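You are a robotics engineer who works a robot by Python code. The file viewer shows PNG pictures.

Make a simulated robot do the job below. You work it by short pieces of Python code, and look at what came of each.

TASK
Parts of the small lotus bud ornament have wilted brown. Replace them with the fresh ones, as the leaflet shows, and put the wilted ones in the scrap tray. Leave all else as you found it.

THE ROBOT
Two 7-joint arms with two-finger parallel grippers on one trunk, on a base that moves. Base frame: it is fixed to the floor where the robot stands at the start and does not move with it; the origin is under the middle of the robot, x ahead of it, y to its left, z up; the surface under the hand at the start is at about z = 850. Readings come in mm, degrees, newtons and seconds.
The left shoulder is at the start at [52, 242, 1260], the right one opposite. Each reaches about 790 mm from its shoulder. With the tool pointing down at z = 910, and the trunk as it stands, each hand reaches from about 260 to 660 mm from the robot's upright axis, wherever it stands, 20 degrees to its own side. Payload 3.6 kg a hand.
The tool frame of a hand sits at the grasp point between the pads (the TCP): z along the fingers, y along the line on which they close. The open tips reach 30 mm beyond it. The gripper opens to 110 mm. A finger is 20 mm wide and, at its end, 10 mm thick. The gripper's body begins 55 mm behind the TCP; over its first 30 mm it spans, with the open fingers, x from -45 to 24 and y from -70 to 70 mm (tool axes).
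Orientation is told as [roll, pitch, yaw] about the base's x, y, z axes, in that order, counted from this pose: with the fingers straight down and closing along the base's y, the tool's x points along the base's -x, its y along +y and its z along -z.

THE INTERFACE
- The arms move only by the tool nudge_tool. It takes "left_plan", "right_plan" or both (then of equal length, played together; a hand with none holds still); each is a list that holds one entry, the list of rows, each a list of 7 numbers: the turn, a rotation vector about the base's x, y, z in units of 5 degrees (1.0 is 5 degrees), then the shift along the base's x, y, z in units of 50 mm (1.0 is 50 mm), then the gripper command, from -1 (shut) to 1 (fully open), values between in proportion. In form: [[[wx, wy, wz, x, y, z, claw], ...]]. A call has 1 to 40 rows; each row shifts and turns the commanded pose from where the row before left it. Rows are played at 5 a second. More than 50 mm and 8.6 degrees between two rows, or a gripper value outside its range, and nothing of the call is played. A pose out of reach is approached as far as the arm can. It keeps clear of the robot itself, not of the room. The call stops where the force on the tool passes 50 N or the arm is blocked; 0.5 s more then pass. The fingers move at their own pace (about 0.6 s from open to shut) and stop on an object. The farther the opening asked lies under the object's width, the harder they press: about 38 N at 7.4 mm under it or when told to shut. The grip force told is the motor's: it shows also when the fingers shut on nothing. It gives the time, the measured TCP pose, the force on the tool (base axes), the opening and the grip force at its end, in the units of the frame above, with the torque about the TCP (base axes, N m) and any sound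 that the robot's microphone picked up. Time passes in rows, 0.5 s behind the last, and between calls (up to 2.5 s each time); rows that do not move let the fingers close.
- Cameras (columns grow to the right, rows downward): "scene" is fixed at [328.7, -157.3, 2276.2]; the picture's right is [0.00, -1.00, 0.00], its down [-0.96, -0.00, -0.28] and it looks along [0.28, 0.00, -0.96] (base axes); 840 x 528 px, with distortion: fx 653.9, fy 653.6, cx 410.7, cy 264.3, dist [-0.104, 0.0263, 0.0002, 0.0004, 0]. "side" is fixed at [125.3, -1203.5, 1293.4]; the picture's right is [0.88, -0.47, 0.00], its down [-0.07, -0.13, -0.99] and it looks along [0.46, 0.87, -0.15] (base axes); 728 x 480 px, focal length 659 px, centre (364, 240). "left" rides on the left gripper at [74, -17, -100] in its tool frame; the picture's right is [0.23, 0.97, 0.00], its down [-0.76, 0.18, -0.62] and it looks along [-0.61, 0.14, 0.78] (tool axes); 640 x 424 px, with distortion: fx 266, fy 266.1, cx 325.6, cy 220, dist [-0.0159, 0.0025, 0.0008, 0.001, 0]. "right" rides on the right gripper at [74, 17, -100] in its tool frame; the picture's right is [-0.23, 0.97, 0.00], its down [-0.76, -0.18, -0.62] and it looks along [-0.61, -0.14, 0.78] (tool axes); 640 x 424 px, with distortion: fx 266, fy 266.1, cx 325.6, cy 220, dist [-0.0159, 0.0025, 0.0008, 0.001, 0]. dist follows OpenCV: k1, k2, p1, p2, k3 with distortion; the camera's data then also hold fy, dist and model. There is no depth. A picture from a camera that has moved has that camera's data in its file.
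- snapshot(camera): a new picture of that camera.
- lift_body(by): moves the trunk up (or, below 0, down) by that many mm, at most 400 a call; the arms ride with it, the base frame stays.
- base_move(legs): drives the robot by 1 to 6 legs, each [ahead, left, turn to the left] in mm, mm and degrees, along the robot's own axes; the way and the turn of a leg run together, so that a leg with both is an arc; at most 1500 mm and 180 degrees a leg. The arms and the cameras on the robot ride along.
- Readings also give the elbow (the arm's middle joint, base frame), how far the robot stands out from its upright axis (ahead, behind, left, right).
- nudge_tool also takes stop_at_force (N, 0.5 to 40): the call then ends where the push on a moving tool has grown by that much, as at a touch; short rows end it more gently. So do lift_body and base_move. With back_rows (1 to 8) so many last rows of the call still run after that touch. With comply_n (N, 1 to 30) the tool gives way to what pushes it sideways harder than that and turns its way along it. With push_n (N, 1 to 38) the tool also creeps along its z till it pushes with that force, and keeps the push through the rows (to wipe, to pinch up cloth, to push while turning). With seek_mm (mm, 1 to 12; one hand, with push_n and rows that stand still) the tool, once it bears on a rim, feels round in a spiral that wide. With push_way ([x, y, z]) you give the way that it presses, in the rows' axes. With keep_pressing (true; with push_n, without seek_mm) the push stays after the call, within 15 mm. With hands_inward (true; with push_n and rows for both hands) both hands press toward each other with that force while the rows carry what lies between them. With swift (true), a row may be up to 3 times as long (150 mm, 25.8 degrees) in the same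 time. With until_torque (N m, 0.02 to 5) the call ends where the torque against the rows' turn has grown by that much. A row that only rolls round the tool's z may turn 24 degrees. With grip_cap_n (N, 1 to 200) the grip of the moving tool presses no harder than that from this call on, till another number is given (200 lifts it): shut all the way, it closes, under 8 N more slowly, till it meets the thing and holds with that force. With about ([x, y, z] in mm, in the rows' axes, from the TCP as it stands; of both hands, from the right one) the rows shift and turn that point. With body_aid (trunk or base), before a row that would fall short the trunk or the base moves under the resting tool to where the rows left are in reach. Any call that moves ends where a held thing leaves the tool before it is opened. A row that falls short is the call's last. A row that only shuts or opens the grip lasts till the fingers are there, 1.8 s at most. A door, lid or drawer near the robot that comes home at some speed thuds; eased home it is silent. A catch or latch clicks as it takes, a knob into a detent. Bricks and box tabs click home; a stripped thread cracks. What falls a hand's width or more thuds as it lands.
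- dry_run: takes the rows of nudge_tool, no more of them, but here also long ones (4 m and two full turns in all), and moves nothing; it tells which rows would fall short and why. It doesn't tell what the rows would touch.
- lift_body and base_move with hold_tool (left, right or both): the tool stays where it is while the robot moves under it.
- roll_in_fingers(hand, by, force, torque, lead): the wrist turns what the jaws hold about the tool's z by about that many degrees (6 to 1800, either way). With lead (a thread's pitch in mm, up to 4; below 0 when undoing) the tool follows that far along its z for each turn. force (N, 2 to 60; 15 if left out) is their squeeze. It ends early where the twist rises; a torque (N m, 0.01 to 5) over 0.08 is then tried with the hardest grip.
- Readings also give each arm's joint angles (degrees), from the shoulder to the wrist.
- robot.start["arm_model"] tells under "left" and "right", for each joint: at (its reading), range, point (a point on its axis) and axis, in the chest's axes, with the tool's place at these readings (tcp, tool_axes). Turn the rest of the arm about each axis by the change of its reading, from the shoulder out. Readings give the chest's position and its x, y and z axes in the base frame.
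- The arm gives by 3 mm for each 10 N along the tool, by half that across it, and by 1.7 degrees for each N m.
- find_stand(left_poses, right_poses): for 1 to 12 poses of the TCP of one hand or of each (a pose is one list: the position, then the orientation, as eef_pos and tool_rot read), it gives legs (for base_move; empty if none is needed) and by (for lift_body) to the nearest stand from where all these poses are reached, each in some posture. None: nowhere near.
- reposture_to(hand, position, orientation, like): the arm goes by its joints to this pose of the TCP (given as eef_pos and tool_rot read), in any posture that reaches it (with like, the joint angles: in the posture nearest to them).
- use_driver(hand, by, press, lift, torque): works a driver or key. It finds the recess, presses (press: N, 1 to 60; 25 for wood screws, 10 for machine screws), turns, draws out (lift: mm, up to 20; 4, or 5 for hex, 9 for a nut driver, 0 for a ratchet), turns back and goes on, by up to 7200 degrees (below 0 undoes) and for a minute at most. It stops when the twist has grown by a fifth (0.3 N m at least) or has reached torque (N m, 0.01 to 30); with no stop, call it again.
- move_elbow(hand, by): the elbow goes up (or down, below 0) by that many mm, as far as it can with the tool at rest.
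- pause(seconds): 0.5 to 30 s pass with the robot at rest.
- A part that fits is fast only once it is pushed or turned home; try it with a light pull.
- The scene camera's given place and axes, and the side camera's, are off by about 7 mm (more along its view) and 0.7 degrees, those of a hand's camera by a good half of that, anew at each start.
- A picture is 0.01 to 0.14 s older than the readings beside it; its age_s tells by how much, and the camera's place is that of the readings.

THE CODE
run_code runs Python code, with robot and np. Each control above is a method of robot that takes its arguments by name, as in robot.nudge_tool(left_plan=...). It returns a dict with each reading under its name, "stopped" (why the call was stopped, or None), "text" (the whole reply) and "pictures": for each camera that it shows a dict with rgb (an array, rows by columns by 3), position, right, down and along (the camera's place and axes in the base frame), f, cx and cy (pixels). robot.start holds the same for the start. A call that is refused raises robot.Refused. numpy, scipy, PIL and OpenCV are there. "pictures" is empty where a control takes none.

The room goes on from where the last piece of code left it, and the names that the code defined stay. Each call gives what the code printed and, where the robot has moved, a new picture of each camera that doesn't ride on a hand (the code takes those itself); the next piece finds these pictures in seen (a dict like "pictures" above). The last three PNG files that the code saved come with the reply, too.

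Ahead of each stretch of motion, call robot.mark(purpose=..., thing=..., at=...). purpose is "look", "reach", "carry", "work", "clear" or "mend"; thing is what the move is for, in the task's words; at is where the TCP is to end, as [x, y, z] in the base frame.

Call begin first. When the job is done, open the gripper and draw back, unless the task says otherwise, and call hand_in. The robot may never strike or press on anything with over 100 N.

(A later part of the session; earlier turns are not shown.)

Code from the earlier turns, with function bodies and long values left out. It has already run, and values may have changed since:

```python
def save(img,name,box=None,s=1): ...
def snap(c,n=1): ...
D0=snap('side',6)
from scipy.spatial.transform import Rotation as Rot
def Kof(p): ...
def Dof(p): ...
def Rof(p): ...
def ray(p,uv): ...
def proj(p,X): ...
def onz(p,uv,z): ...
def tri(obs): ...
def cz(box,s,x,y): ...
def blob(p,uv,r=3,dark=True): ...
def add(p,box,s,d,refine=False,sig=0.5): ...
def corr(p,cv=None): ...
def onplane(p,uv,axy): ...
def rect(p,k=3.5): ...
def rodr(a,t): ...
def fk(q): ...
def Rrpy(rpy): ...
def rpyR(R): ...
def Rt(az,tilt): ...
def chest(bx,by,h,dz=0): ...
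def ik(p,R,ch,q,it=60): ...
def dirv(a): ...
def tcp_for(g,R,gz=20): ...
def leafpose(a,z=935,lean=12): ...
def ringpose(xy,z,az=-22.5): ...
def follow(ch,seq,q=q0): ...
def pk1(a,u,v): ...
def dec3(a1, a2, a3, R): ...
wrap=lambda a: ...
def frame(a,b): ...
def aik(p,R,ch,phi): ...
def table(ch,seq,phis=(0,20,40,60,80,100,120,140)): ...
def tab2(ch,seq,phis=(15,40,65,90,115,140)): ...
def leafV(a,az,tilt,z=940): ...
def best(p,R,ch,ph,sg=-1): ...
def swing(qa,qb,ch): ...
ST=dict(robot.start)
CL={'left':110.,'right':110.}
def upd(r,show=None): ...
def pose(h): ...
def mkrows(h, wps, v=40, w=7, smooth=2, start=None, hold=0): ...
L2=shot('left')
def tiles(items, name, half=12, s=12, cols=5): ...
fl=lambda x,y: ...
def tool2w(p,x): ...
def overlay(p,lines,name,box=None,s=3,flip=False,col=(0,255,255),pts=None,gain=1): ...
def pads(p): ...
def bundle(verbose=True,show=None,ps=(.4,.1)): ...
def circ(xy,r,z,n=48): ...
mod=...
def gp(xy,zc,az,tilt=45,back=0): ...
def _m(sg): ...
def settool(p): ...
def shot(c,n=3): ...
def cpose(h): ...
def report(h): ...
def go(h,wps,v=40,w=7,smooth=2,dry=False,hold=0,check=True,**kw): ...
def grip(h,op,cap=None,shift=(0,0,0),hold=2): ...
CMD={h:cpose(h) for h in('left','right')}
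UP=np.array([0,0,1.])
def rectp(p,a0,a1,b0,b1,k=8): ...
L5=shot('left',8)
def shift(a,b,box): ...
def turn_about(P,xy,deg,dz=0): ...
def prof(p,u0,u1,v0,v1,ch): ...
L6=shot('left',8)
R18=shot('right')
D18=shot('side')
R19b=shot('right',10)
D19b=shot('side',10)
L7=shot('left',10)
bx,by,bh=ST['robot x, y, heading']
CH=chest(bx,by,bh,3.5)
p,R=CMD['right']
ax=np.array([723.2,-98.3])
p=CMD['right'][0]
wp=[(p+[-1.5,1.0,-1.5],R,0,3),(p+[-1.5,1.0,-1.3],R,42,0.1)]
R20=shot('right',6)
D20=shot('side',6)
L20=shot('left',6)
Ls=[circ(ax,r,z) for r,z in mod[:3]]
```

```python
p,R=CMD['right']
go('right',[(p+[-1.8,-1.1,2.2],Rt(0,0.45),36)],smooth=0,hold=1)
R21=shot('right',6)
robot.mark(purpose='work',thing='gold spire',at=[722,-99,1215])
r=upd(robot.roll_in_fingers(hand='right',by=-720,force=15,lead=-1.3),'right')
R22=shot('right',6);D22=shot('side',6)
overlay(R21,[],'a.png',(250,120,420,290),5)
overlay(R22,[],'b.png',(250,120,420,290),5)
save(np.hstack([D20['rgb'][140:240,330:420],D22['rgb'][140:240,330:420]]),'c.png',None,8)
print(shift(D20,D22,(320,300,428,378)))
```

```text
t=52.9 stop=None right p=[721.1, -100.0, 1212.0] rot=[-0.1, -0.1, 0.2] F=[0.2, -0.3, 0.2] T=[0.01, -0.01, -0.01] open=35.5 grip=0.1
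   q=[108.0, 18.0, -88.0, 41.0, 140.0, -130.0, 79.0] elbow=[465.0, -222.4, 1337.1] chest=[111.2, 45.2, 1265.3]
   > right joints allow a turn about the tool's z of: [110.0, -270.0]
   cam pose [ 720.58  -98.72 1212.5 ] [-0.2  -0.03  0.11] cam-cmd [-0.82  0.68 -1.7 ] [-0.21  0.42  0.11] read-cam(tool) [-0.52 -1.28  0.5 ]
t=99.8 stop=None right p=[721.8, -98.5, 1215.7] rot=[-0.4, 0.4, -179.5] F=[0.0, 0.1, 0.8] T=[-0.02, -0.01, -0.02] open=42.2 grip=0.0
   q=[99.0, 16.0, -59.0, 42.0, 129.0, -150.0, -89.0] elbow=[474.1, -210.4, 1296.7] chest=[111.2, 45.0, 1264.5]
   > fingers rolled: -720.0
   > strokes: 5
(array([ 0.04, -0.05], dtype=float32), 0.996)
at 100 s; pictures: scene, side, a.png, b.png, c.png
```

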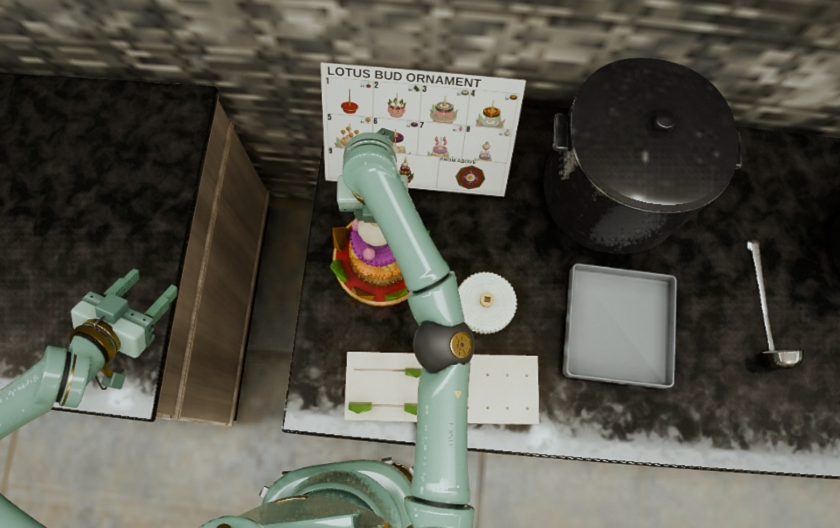

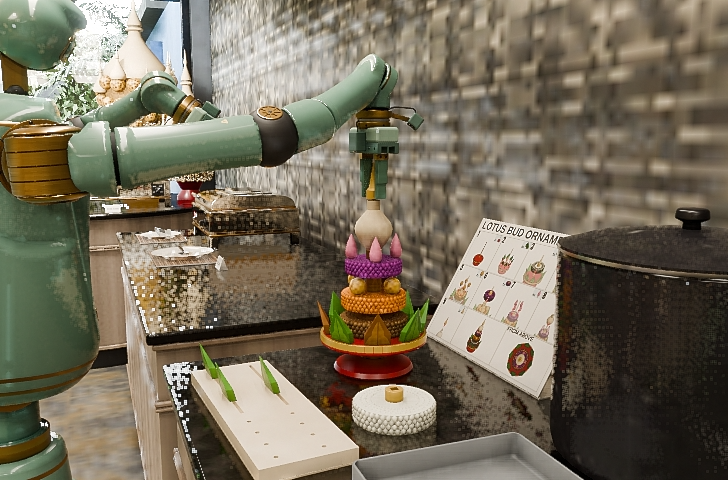

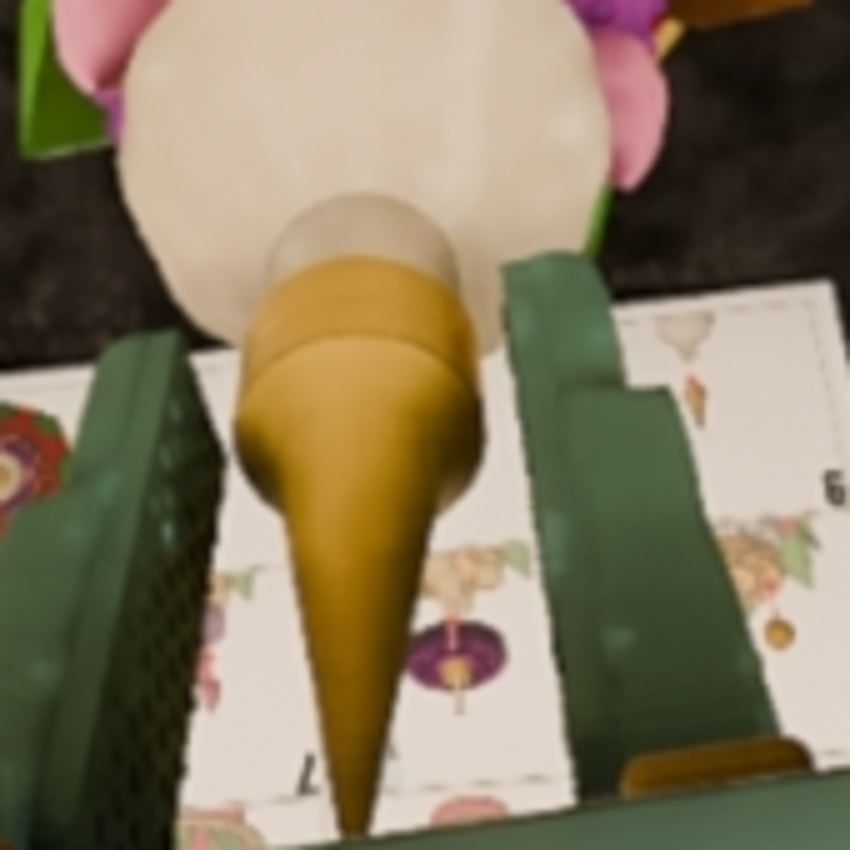

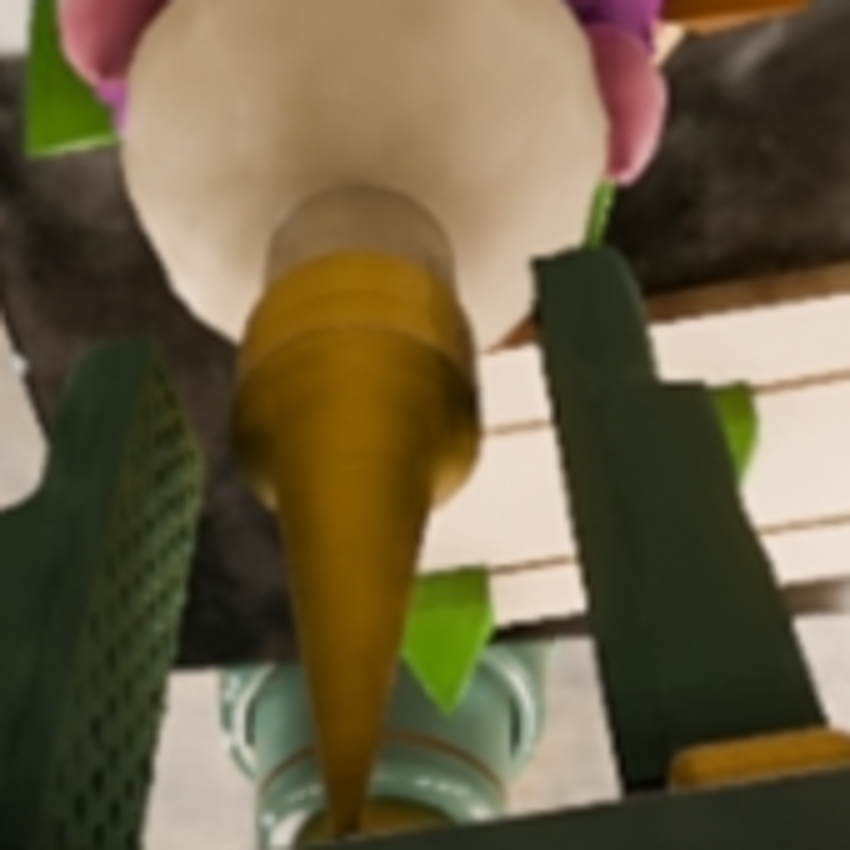

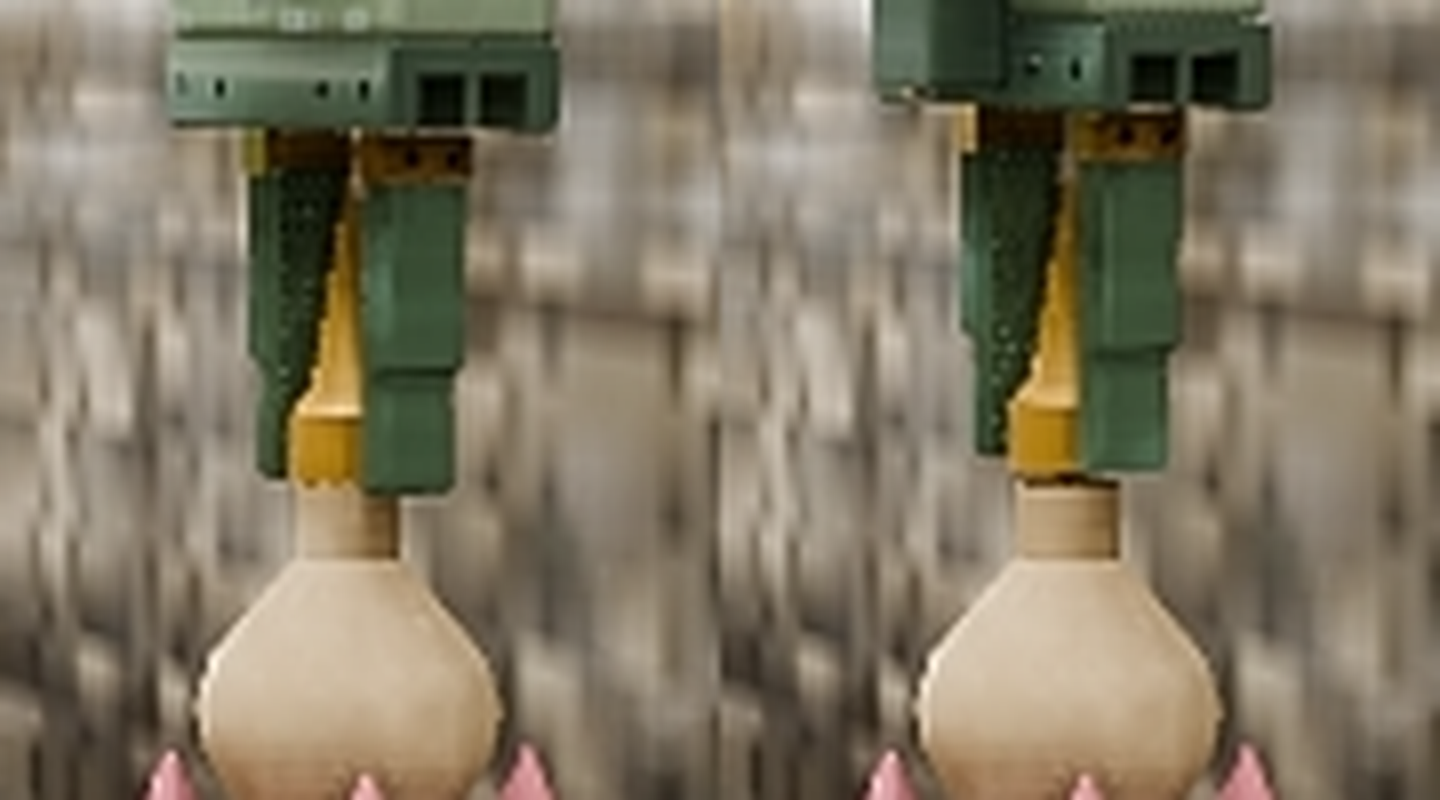

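```python
r=upd(robot.roll_in_fingers(hand='right',by=-1800,force=15,lead=-1.25),'right')
R23=shot('right',6);D23=shot('side',6);L23=shot('left',6)
overlay(R23,[],'a.png',(250,120,420,290),5)
overlay(L23,[],'b.png',(70,60,170,170),8,flip=True)
save(np.hstack([D22['rgb'][140:240,330:420],D23['rgb'][140:240,330:420]]),'c.png',None,8)
print(shift(D20,D23,(320,300,428,378)))
```

```text
t=167.0 stop=it has come off its thread and is still held right p=[721.6, -98.8, 1225.6] rot=[-0.4, 0.9, -109.0] F=[0.9, 0.4, -1.4] T=[0.05, 0.02, 0.01] open=27.2 grip=14.8
   q=[97.0, 13.0, -48.0, 40.0, 128.0, -161.0, -153.0] elbow=[475.8, -199.1, 1296.6] chest=[110.2, 44.1, 1264.5]
   > fingers rolled: -970.0
   > strokes: 6
   > stopped: it has come off its thread and is still held
(array([ 0.  , -0.02], dtype=float32), 0.997)
at 167 s; pictures: scene, side, a.png, b.png, c.png
```

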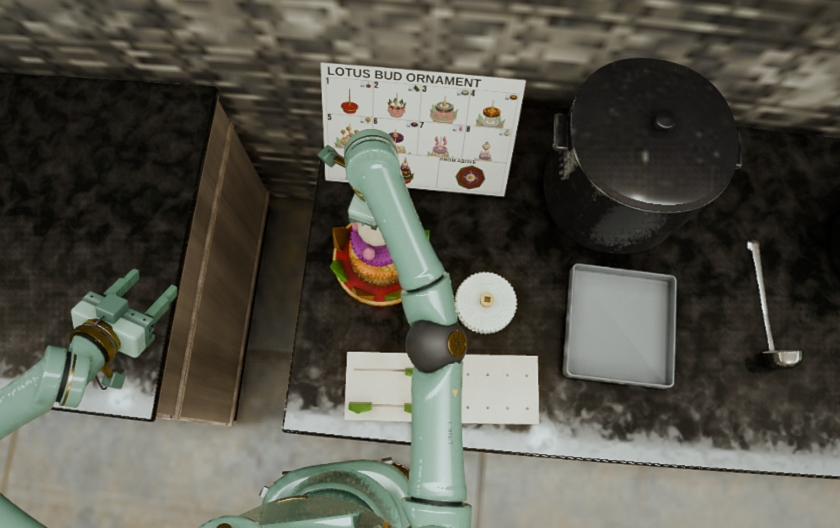

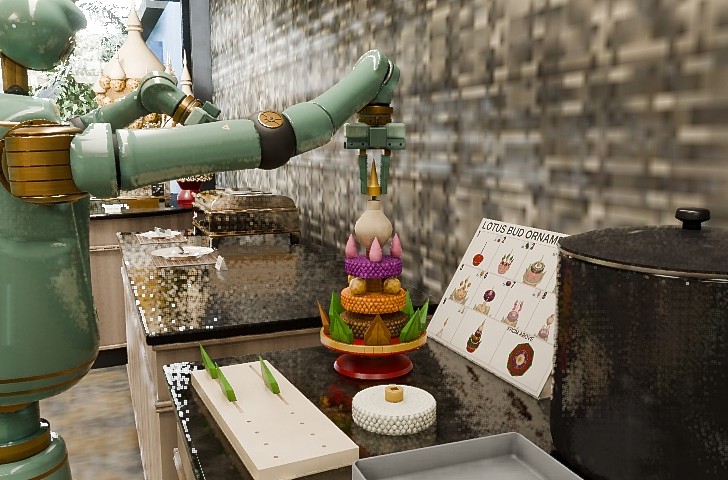

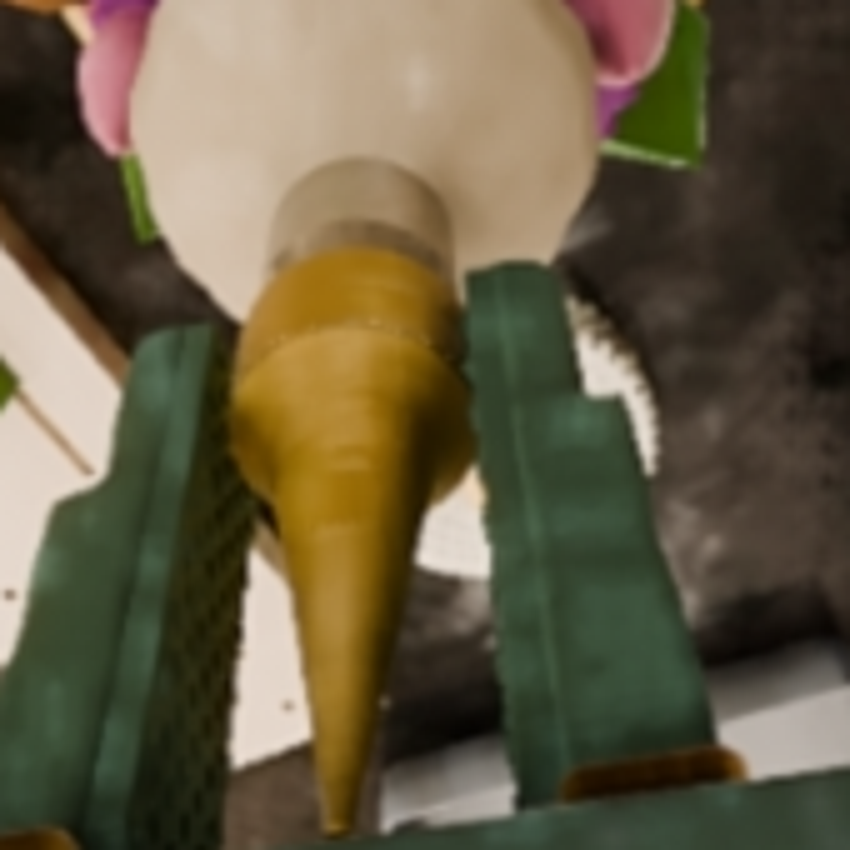

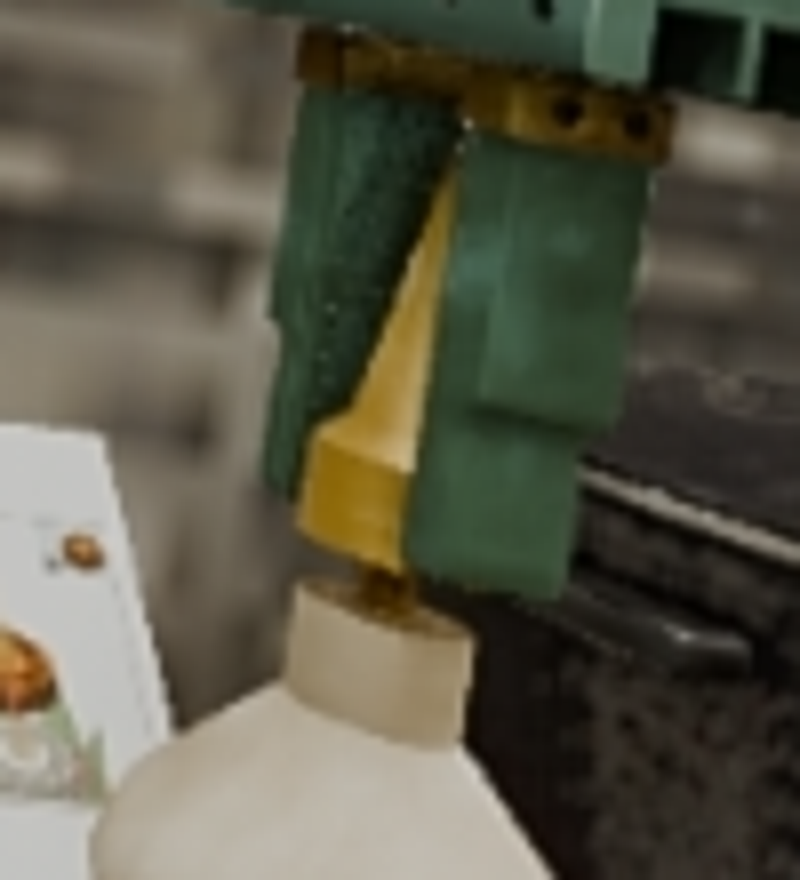

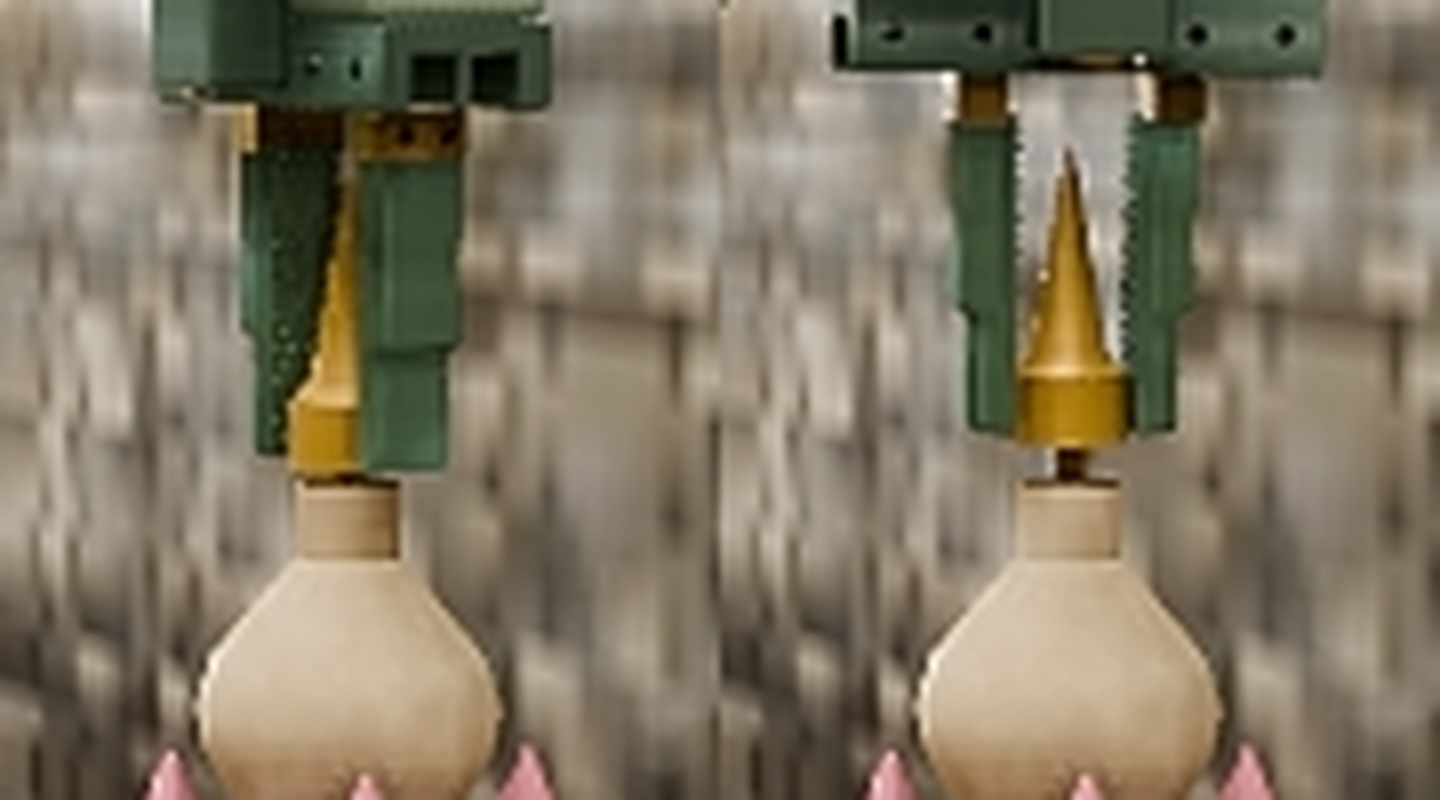

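```python
def sync(h):
    pc,Rc_=cpose(h); pr,Rr=pose(h); CMD[h]=((pc+pr)/2,Rot.concatenate([Rot.from_matrix(Rc_),Rot.from_matrix(Rr)]).mean().as_matrix()); return CMD[h]
p,R=sync('right'); CL['right']=0; print(p,rpyR(R)); SPOFF=(p.copy(),R.copy())
Rz=lambda a: Rot.from_euler('z',a,degrees=True).as_matrix()
parkS=np.array([565,25.])
wp=[(p+24*UP,R,0,10),([680,-65,1246],Rz(-30)@R),([600,0,1190],Rz(-85)@R),([565,25,1060],Rz(-145)@R),([565,25,940],Rz(-191)@R),([565,25,890],Rz(-191)@R,0,25)]
tr=go('right',wp,w=8,dry=True)
```

```text
[ 721.37  -99.07 1224.87] [  -0.42    0.92 -108.99]
DRY 31 every row is in reach
at 167 s; pictures: scene, side
```

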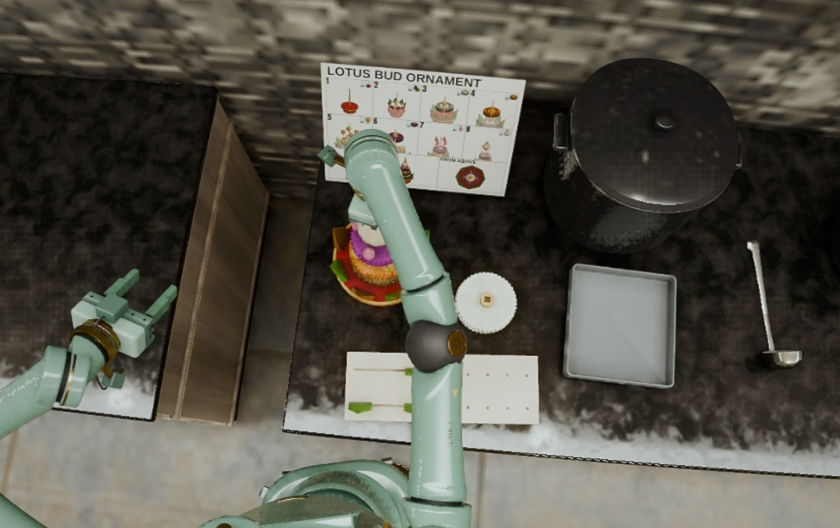

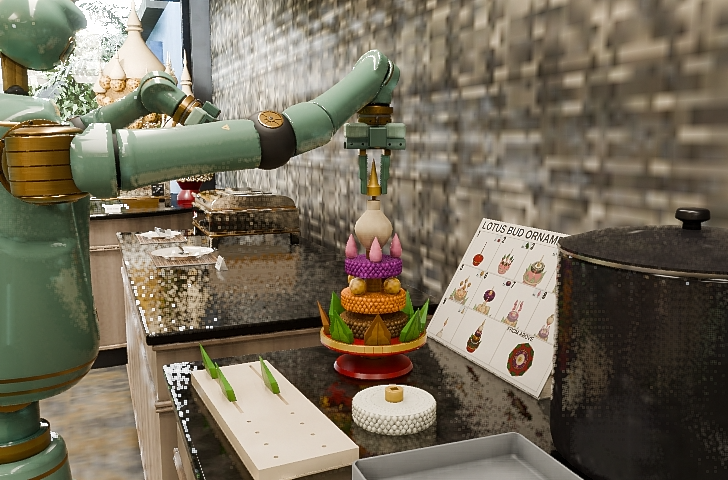

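```python
robot.mark(purpose='carry',thing='gold spire',at=[565,25,883])
wp[0]=(p+30*UP,R,0,11); wp[1]=([680,-65,1250],Rz(-30)@R)
go('right',wp,w=8,smooth=1,grip_cap_n=15)
R24=shot('right',3);D24=shot('side',6);L24=shot('left',6)
overlay(R24,[],'a.png',(200,80,470,320),4)
overlay(L24,[],'b.png',(70,60,170,170),8,flip=True)
save(D24['rgb'][160:240,330:420],'c.png',None,10)
```

```text
t=173.5 stop=None right p=[562.8, 24.9, 888.7] rot=[-0.4, 1.1, 60.1] F=[0.8, 0.0, -1.0] T=[-0.02, -0.01, -0.01] open=27.2 grip=15.4
   q=[88.0, 16.0, -116.0, 81.0, 108.0, -74.0, 36.0] elbow=[472.0, -211.0, 1215.5] chest=[110.0, 44.7, 1266.3]
   > right joints allow a turn about the tool's z of: [150.0, -210.0]
   cam pose [563.67  26.24 887.3 ] [-0.37  1.18 59.94] cam-cmd [-1.33  1.24 -2.7 ] [-0.2   0.18 -0.07] read-cam(tool) [ 1.62  0.07 -1.37]
at 173 s; pictures: scene, side, a.png, b.png, c.png
```

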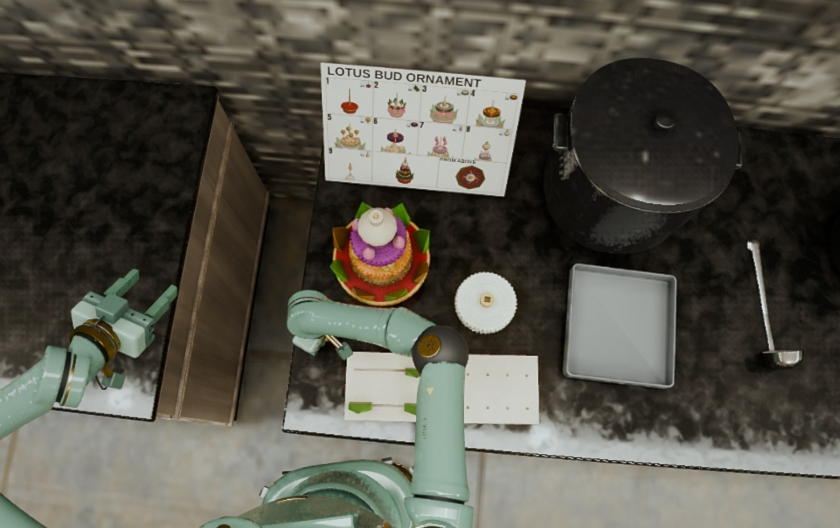

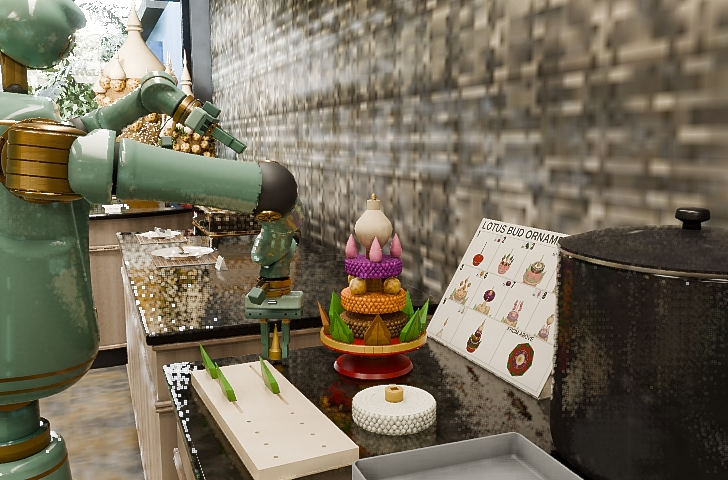

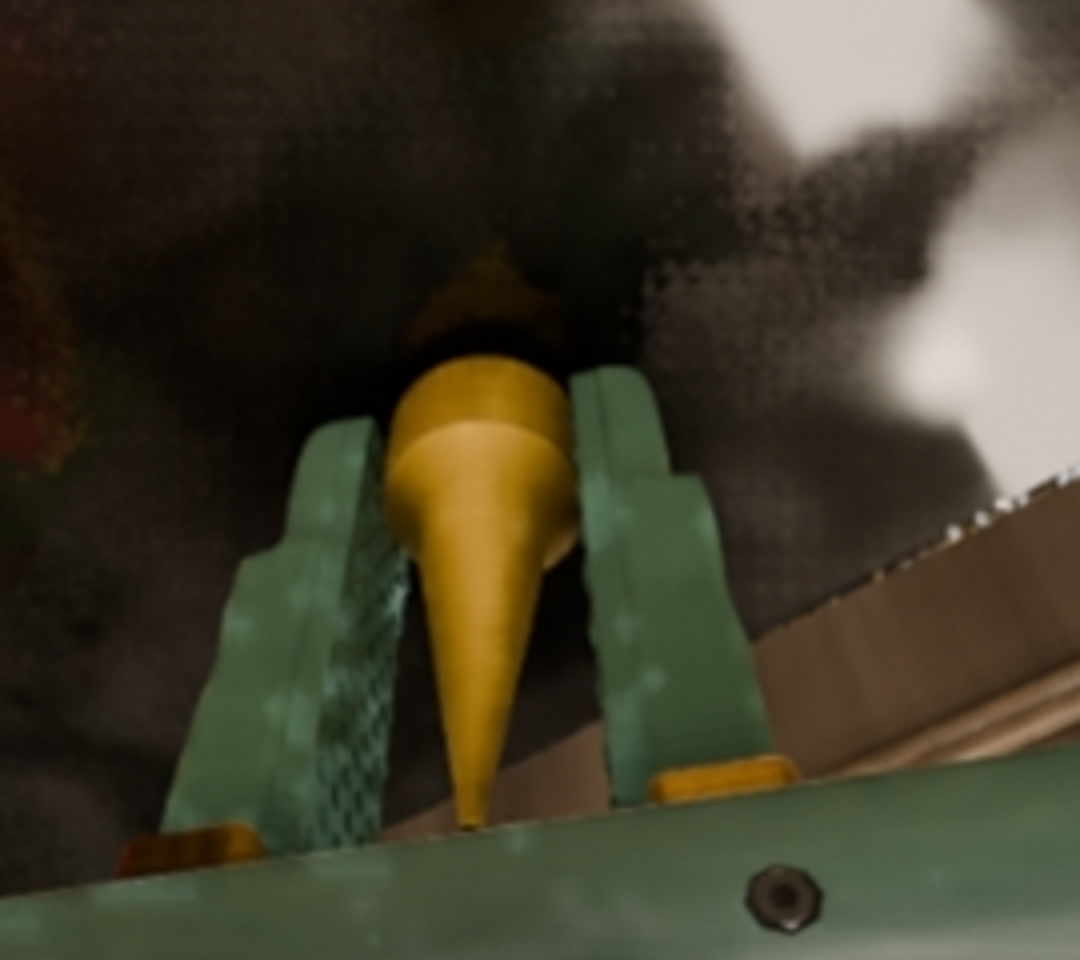

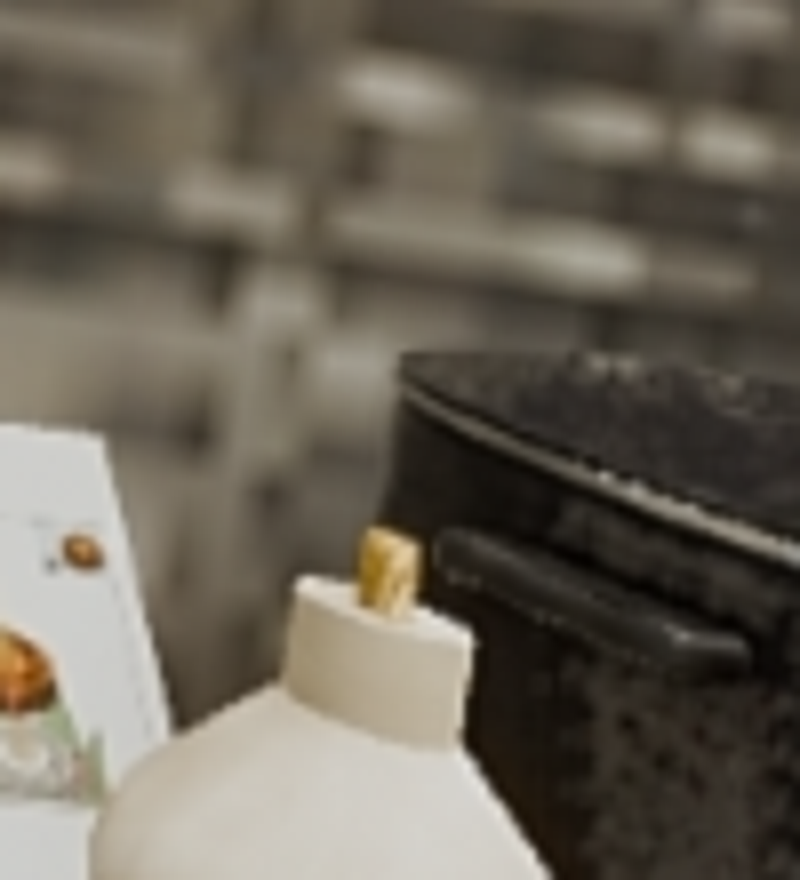

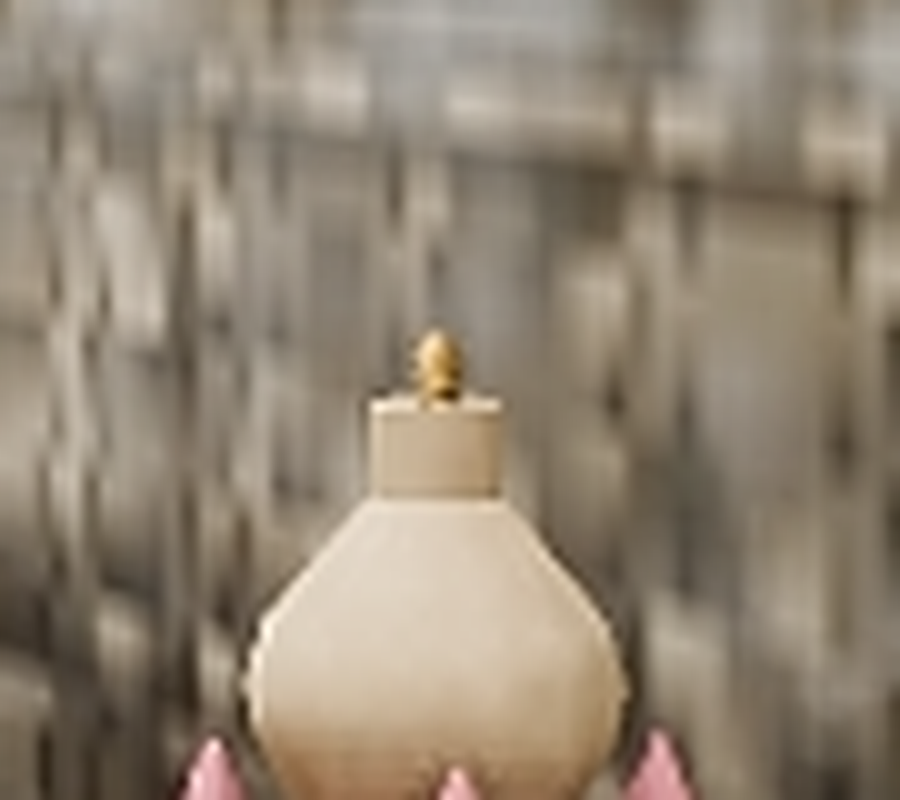

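```python
p,R=CMD['right']
r=go('right',[(p-10*UP,R)],v=1.7,smooth=0,stop_at_force=3)
R25=shot('right',6); sync('right')
overlay(R25,[],'a.png',(200,80,470,320),4)
```

```text
t=175.3 stop=stopped in row 6 (right hand): the force on the tool changed by as much as was asked; the commanded pose now lies on the row's line, as far along as the tool got right p=[565.8, 24.5, 882.9] rot=[-0.4, 1.2, 60.1] F=[-0.3, -1.5, -0.8] T=[0.0, 0.04, -0.02] open=27.2 grip=15.0
   q=[87.0, 16.0, -115.0, 80.0, 107.0, -74.0, 36.0] elbow=[469.2, -207.7, 1210.6] chest=[109.8, 44.7, 1266.3]
   > right joints allow a turn about the tool's z of: [150.0, -210.0]
   > stopped in row 6 (right hand): the force on the tool changed by as much as was asked; the commanded pose now lies on the row's line, as far along as the tool got
   cam pose [564.58  25.56 882.32] [-0.4   1.1  60.07] cam-cmd [0. 0. 0.] [0. 0. 0.] read-cam(tool) [ 0.32 -1.59 -0.56]
at 175 s; pictures: scene, side, a.png
```

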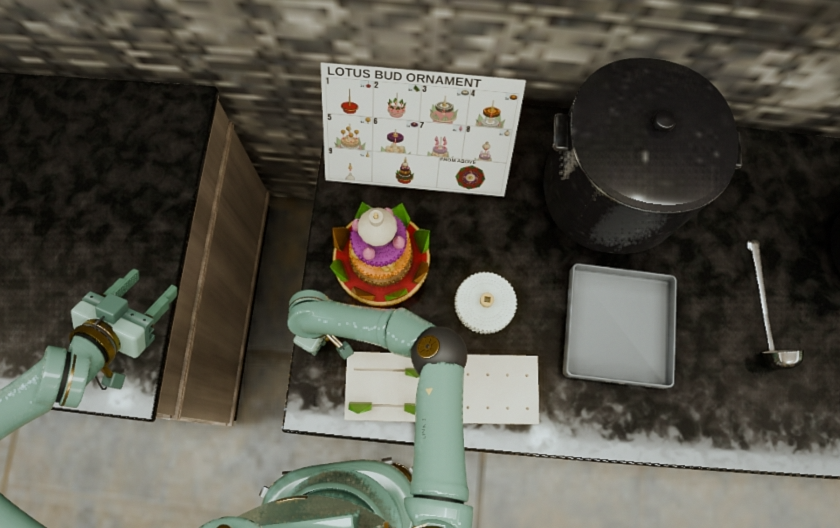

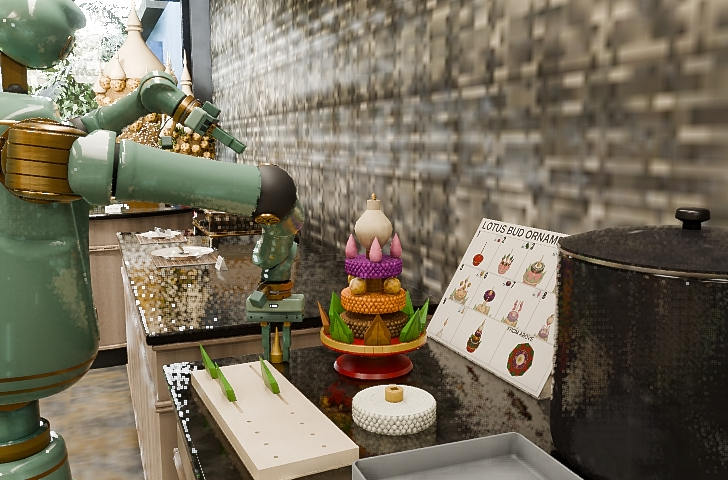

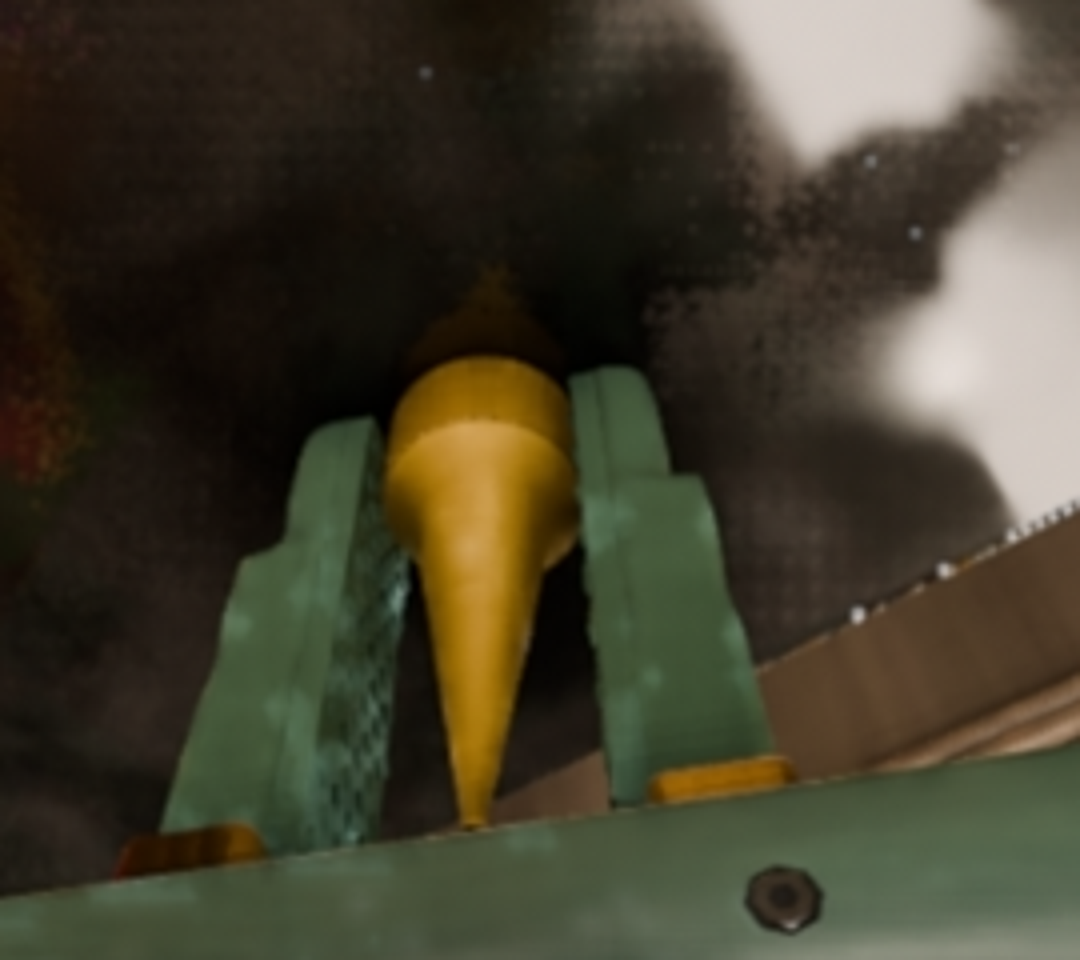

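```python
SPARK=(CMD['right'][0].copy(),CMD['right'][1].copy())
def go2(wl,wr,dl=0,dr=0,kl={},kr={},dry=False,**kw):
    a,ca,_=mkrows('left',wl,start=CMD['left'],**kl); b,cb,_=mkrows('right',wr,start=CMD['right'],**kr)
    z=lambda c,n:[[0]*6+[c/55-1]]*n
    a=z(CL['left'],dl)+a; b=z(CL['right'],dr)+b; n=max(len(a),len(b)); a+=z(ca,n-len(a)); b+=z(cb,n-len(b))
    d=robot.dry_run(left_plan=[a],right_plan=[b])['text']
    if dry or 'every row is in reach' not in d:
        print('DRY',n,d)
        if dry: return
        raise RuntimeError('reach')
    r=robot.nudge_tool(left_plan=[a],right_plan=[b],**kw); CL['left'],CL['right']=ca,cb
    upd(r,'left'); upd(r,'right')
    for h,w_ in(('left',wl),('right',wr)):
        CMD[h]=cpose(h) if r['stopped'] else (np.array(w_[-1][0],float),w_[-1][1]); report(h)
    return r
ax=np.array([721.7,-99.2]); A3=np.r_[ax,0]
p,R=CMD['right']; sync('left')
robot.mark(purpose='clear',thing='gold spire',at=[565,25,975])
grip('right',46,hold=0)
gB=gp(ax,1165,-30,60,back=-2); aB=gp(ax,1175,-30,60,back=60)
wr=[(p+95*UP,R,46,35),([545,-80,1060],Rt(20,22),42),([545,-170,1110],Rt(-22.5,45),42)]
wl=[(aB[0],aB[1],44,35),(gB[0],gB[1],44,16)]
go2(wl,wr,dl=7,kr=dict(w=8),dry=True)
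```

```text
t=175.8 stop=None right p=[563.9, 25.3, 883.2] rot=[-0.3, 1.1, 59.9] F=[0.8, 0.7, 0.0] T=[0.02, 0.0, -0.01] open=46.0 grip=0.0
   q=[87.0, 16.0, -115.0, 80.0, 107.0, -74.0, 36.0] elbow=[469.2, -207.7, 1210.6] chest=[109.9, 44.7, 1266.3]
   > right joints allow a turn about the tool's z of: [150.0, -210.0]
   cam pose [565.28  27.5  881.54] [-0.36  1.15 60.05] cam-cmd [ 0.09  2.47 -1.07] [ 0.02  0.04 -0.04] read-cam(tool) [ 2.62  0.09 -1.61]
DRY 23 every row is in reach
at 176 s; pictures: scene, side
```

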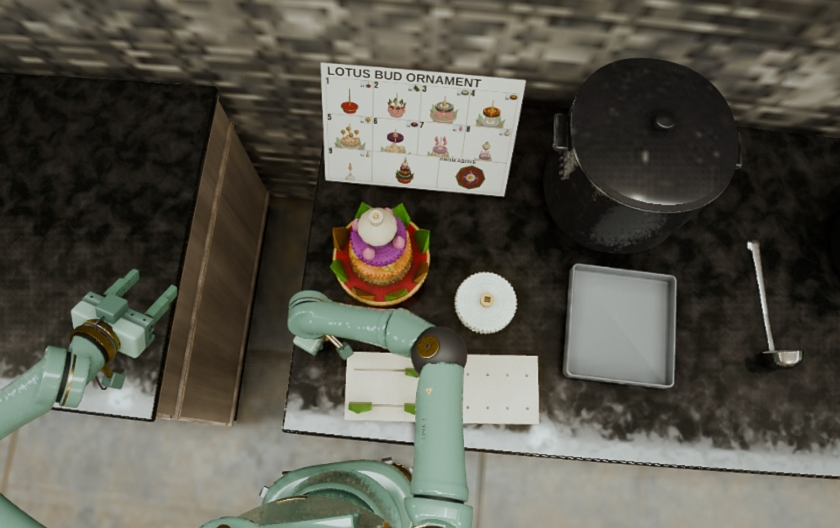

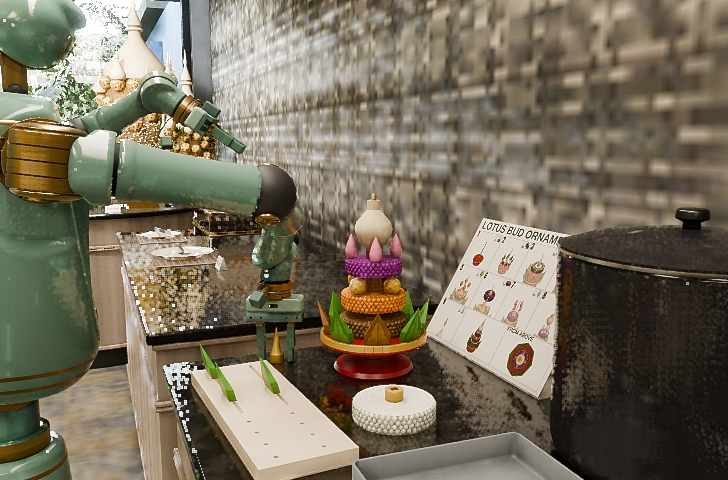

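```python
robot.mark(purpose='reach',thing='lotus bud',at=gB[0].tolist())
go2(wl,wr,dl=7,kr=dict(w=8))
L26=shot('left',6);D26=shot('side',6);R26=shot('right',6)
Ls=[circ(ax,r,z) for r,z in [(13,1180.3),(13,1163.5),(4,1192),(4,1180.3)]]
overlay(L26,Ls+pads(L26),'a.png',(230,90,430,270),5,flip=True)
overlay(D26,Ls+pads(L26),'b.png',(320,150,430,250),8)
overlay(R26,Ls,'c.png',(250,0,560,330),3.5,flip=True)
```

```text
t=180.9 stop=None left p=[704.3, -90.6, 1187.7] rot=[-0.4, -60.0, -29.7] F=[-0.4, -0.2, 0.6] T=[0.01, 0.03, 0.02] open=45.0 grip=0.0
   q=[98.0, -12.0, -90.0, 59.0, -143.0, 51.0, -142.0] elbow=[405.1, 236.0, 1279.5] chest=[110.6, 43.5, 1265.8]
   > left joints allow a turn about the tool's z of: [60.0, -330.0]
   > right joints allow a turn about the tool's z of: [10.0, -330.0]
t=180.9 stop=None right p=[544.3, -171.0, 1110.4] rot=[0.3, -45.2, -23.0] F=[0.3, -0.4, 0.8] T=[-0.03, 0.02, 0.01] open=41.9 grip=0.1
   q=[123.0, 50.0, -126.0, 139.0, 86.0, -109.0, 157.0] elbow=[395.1, -387.4, 1352.9] chest=[110.6, 43.5, 1265.8]
   > left joints allow a turn about the tool's z of: [60.0, -330.0]
   > right joints allow a turn about the tool's z of: [10.0, -330.0]
   cam pose [ 705.1   -90.29 1187.39] [ -0.54 -59.97 -29.54] cam-cmd [-0.15 -0.59 -0.24] [-0.22  0.16 -0.  ] read-cam(tool) [ 0.   -0.67 -0.62]
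   cam pose [ 544.48 -171.56 1110.2 ] [  0.36 -45.22 -23.05] cam-cmd [-0.52 -1.56  0.2 ] [ 0.15 -0.31 -0.29] read-cam(tool) [ 0.13  0.45 -0.41]
at 181 s; pictures: scene, side, a.png, b.png, c.png
```

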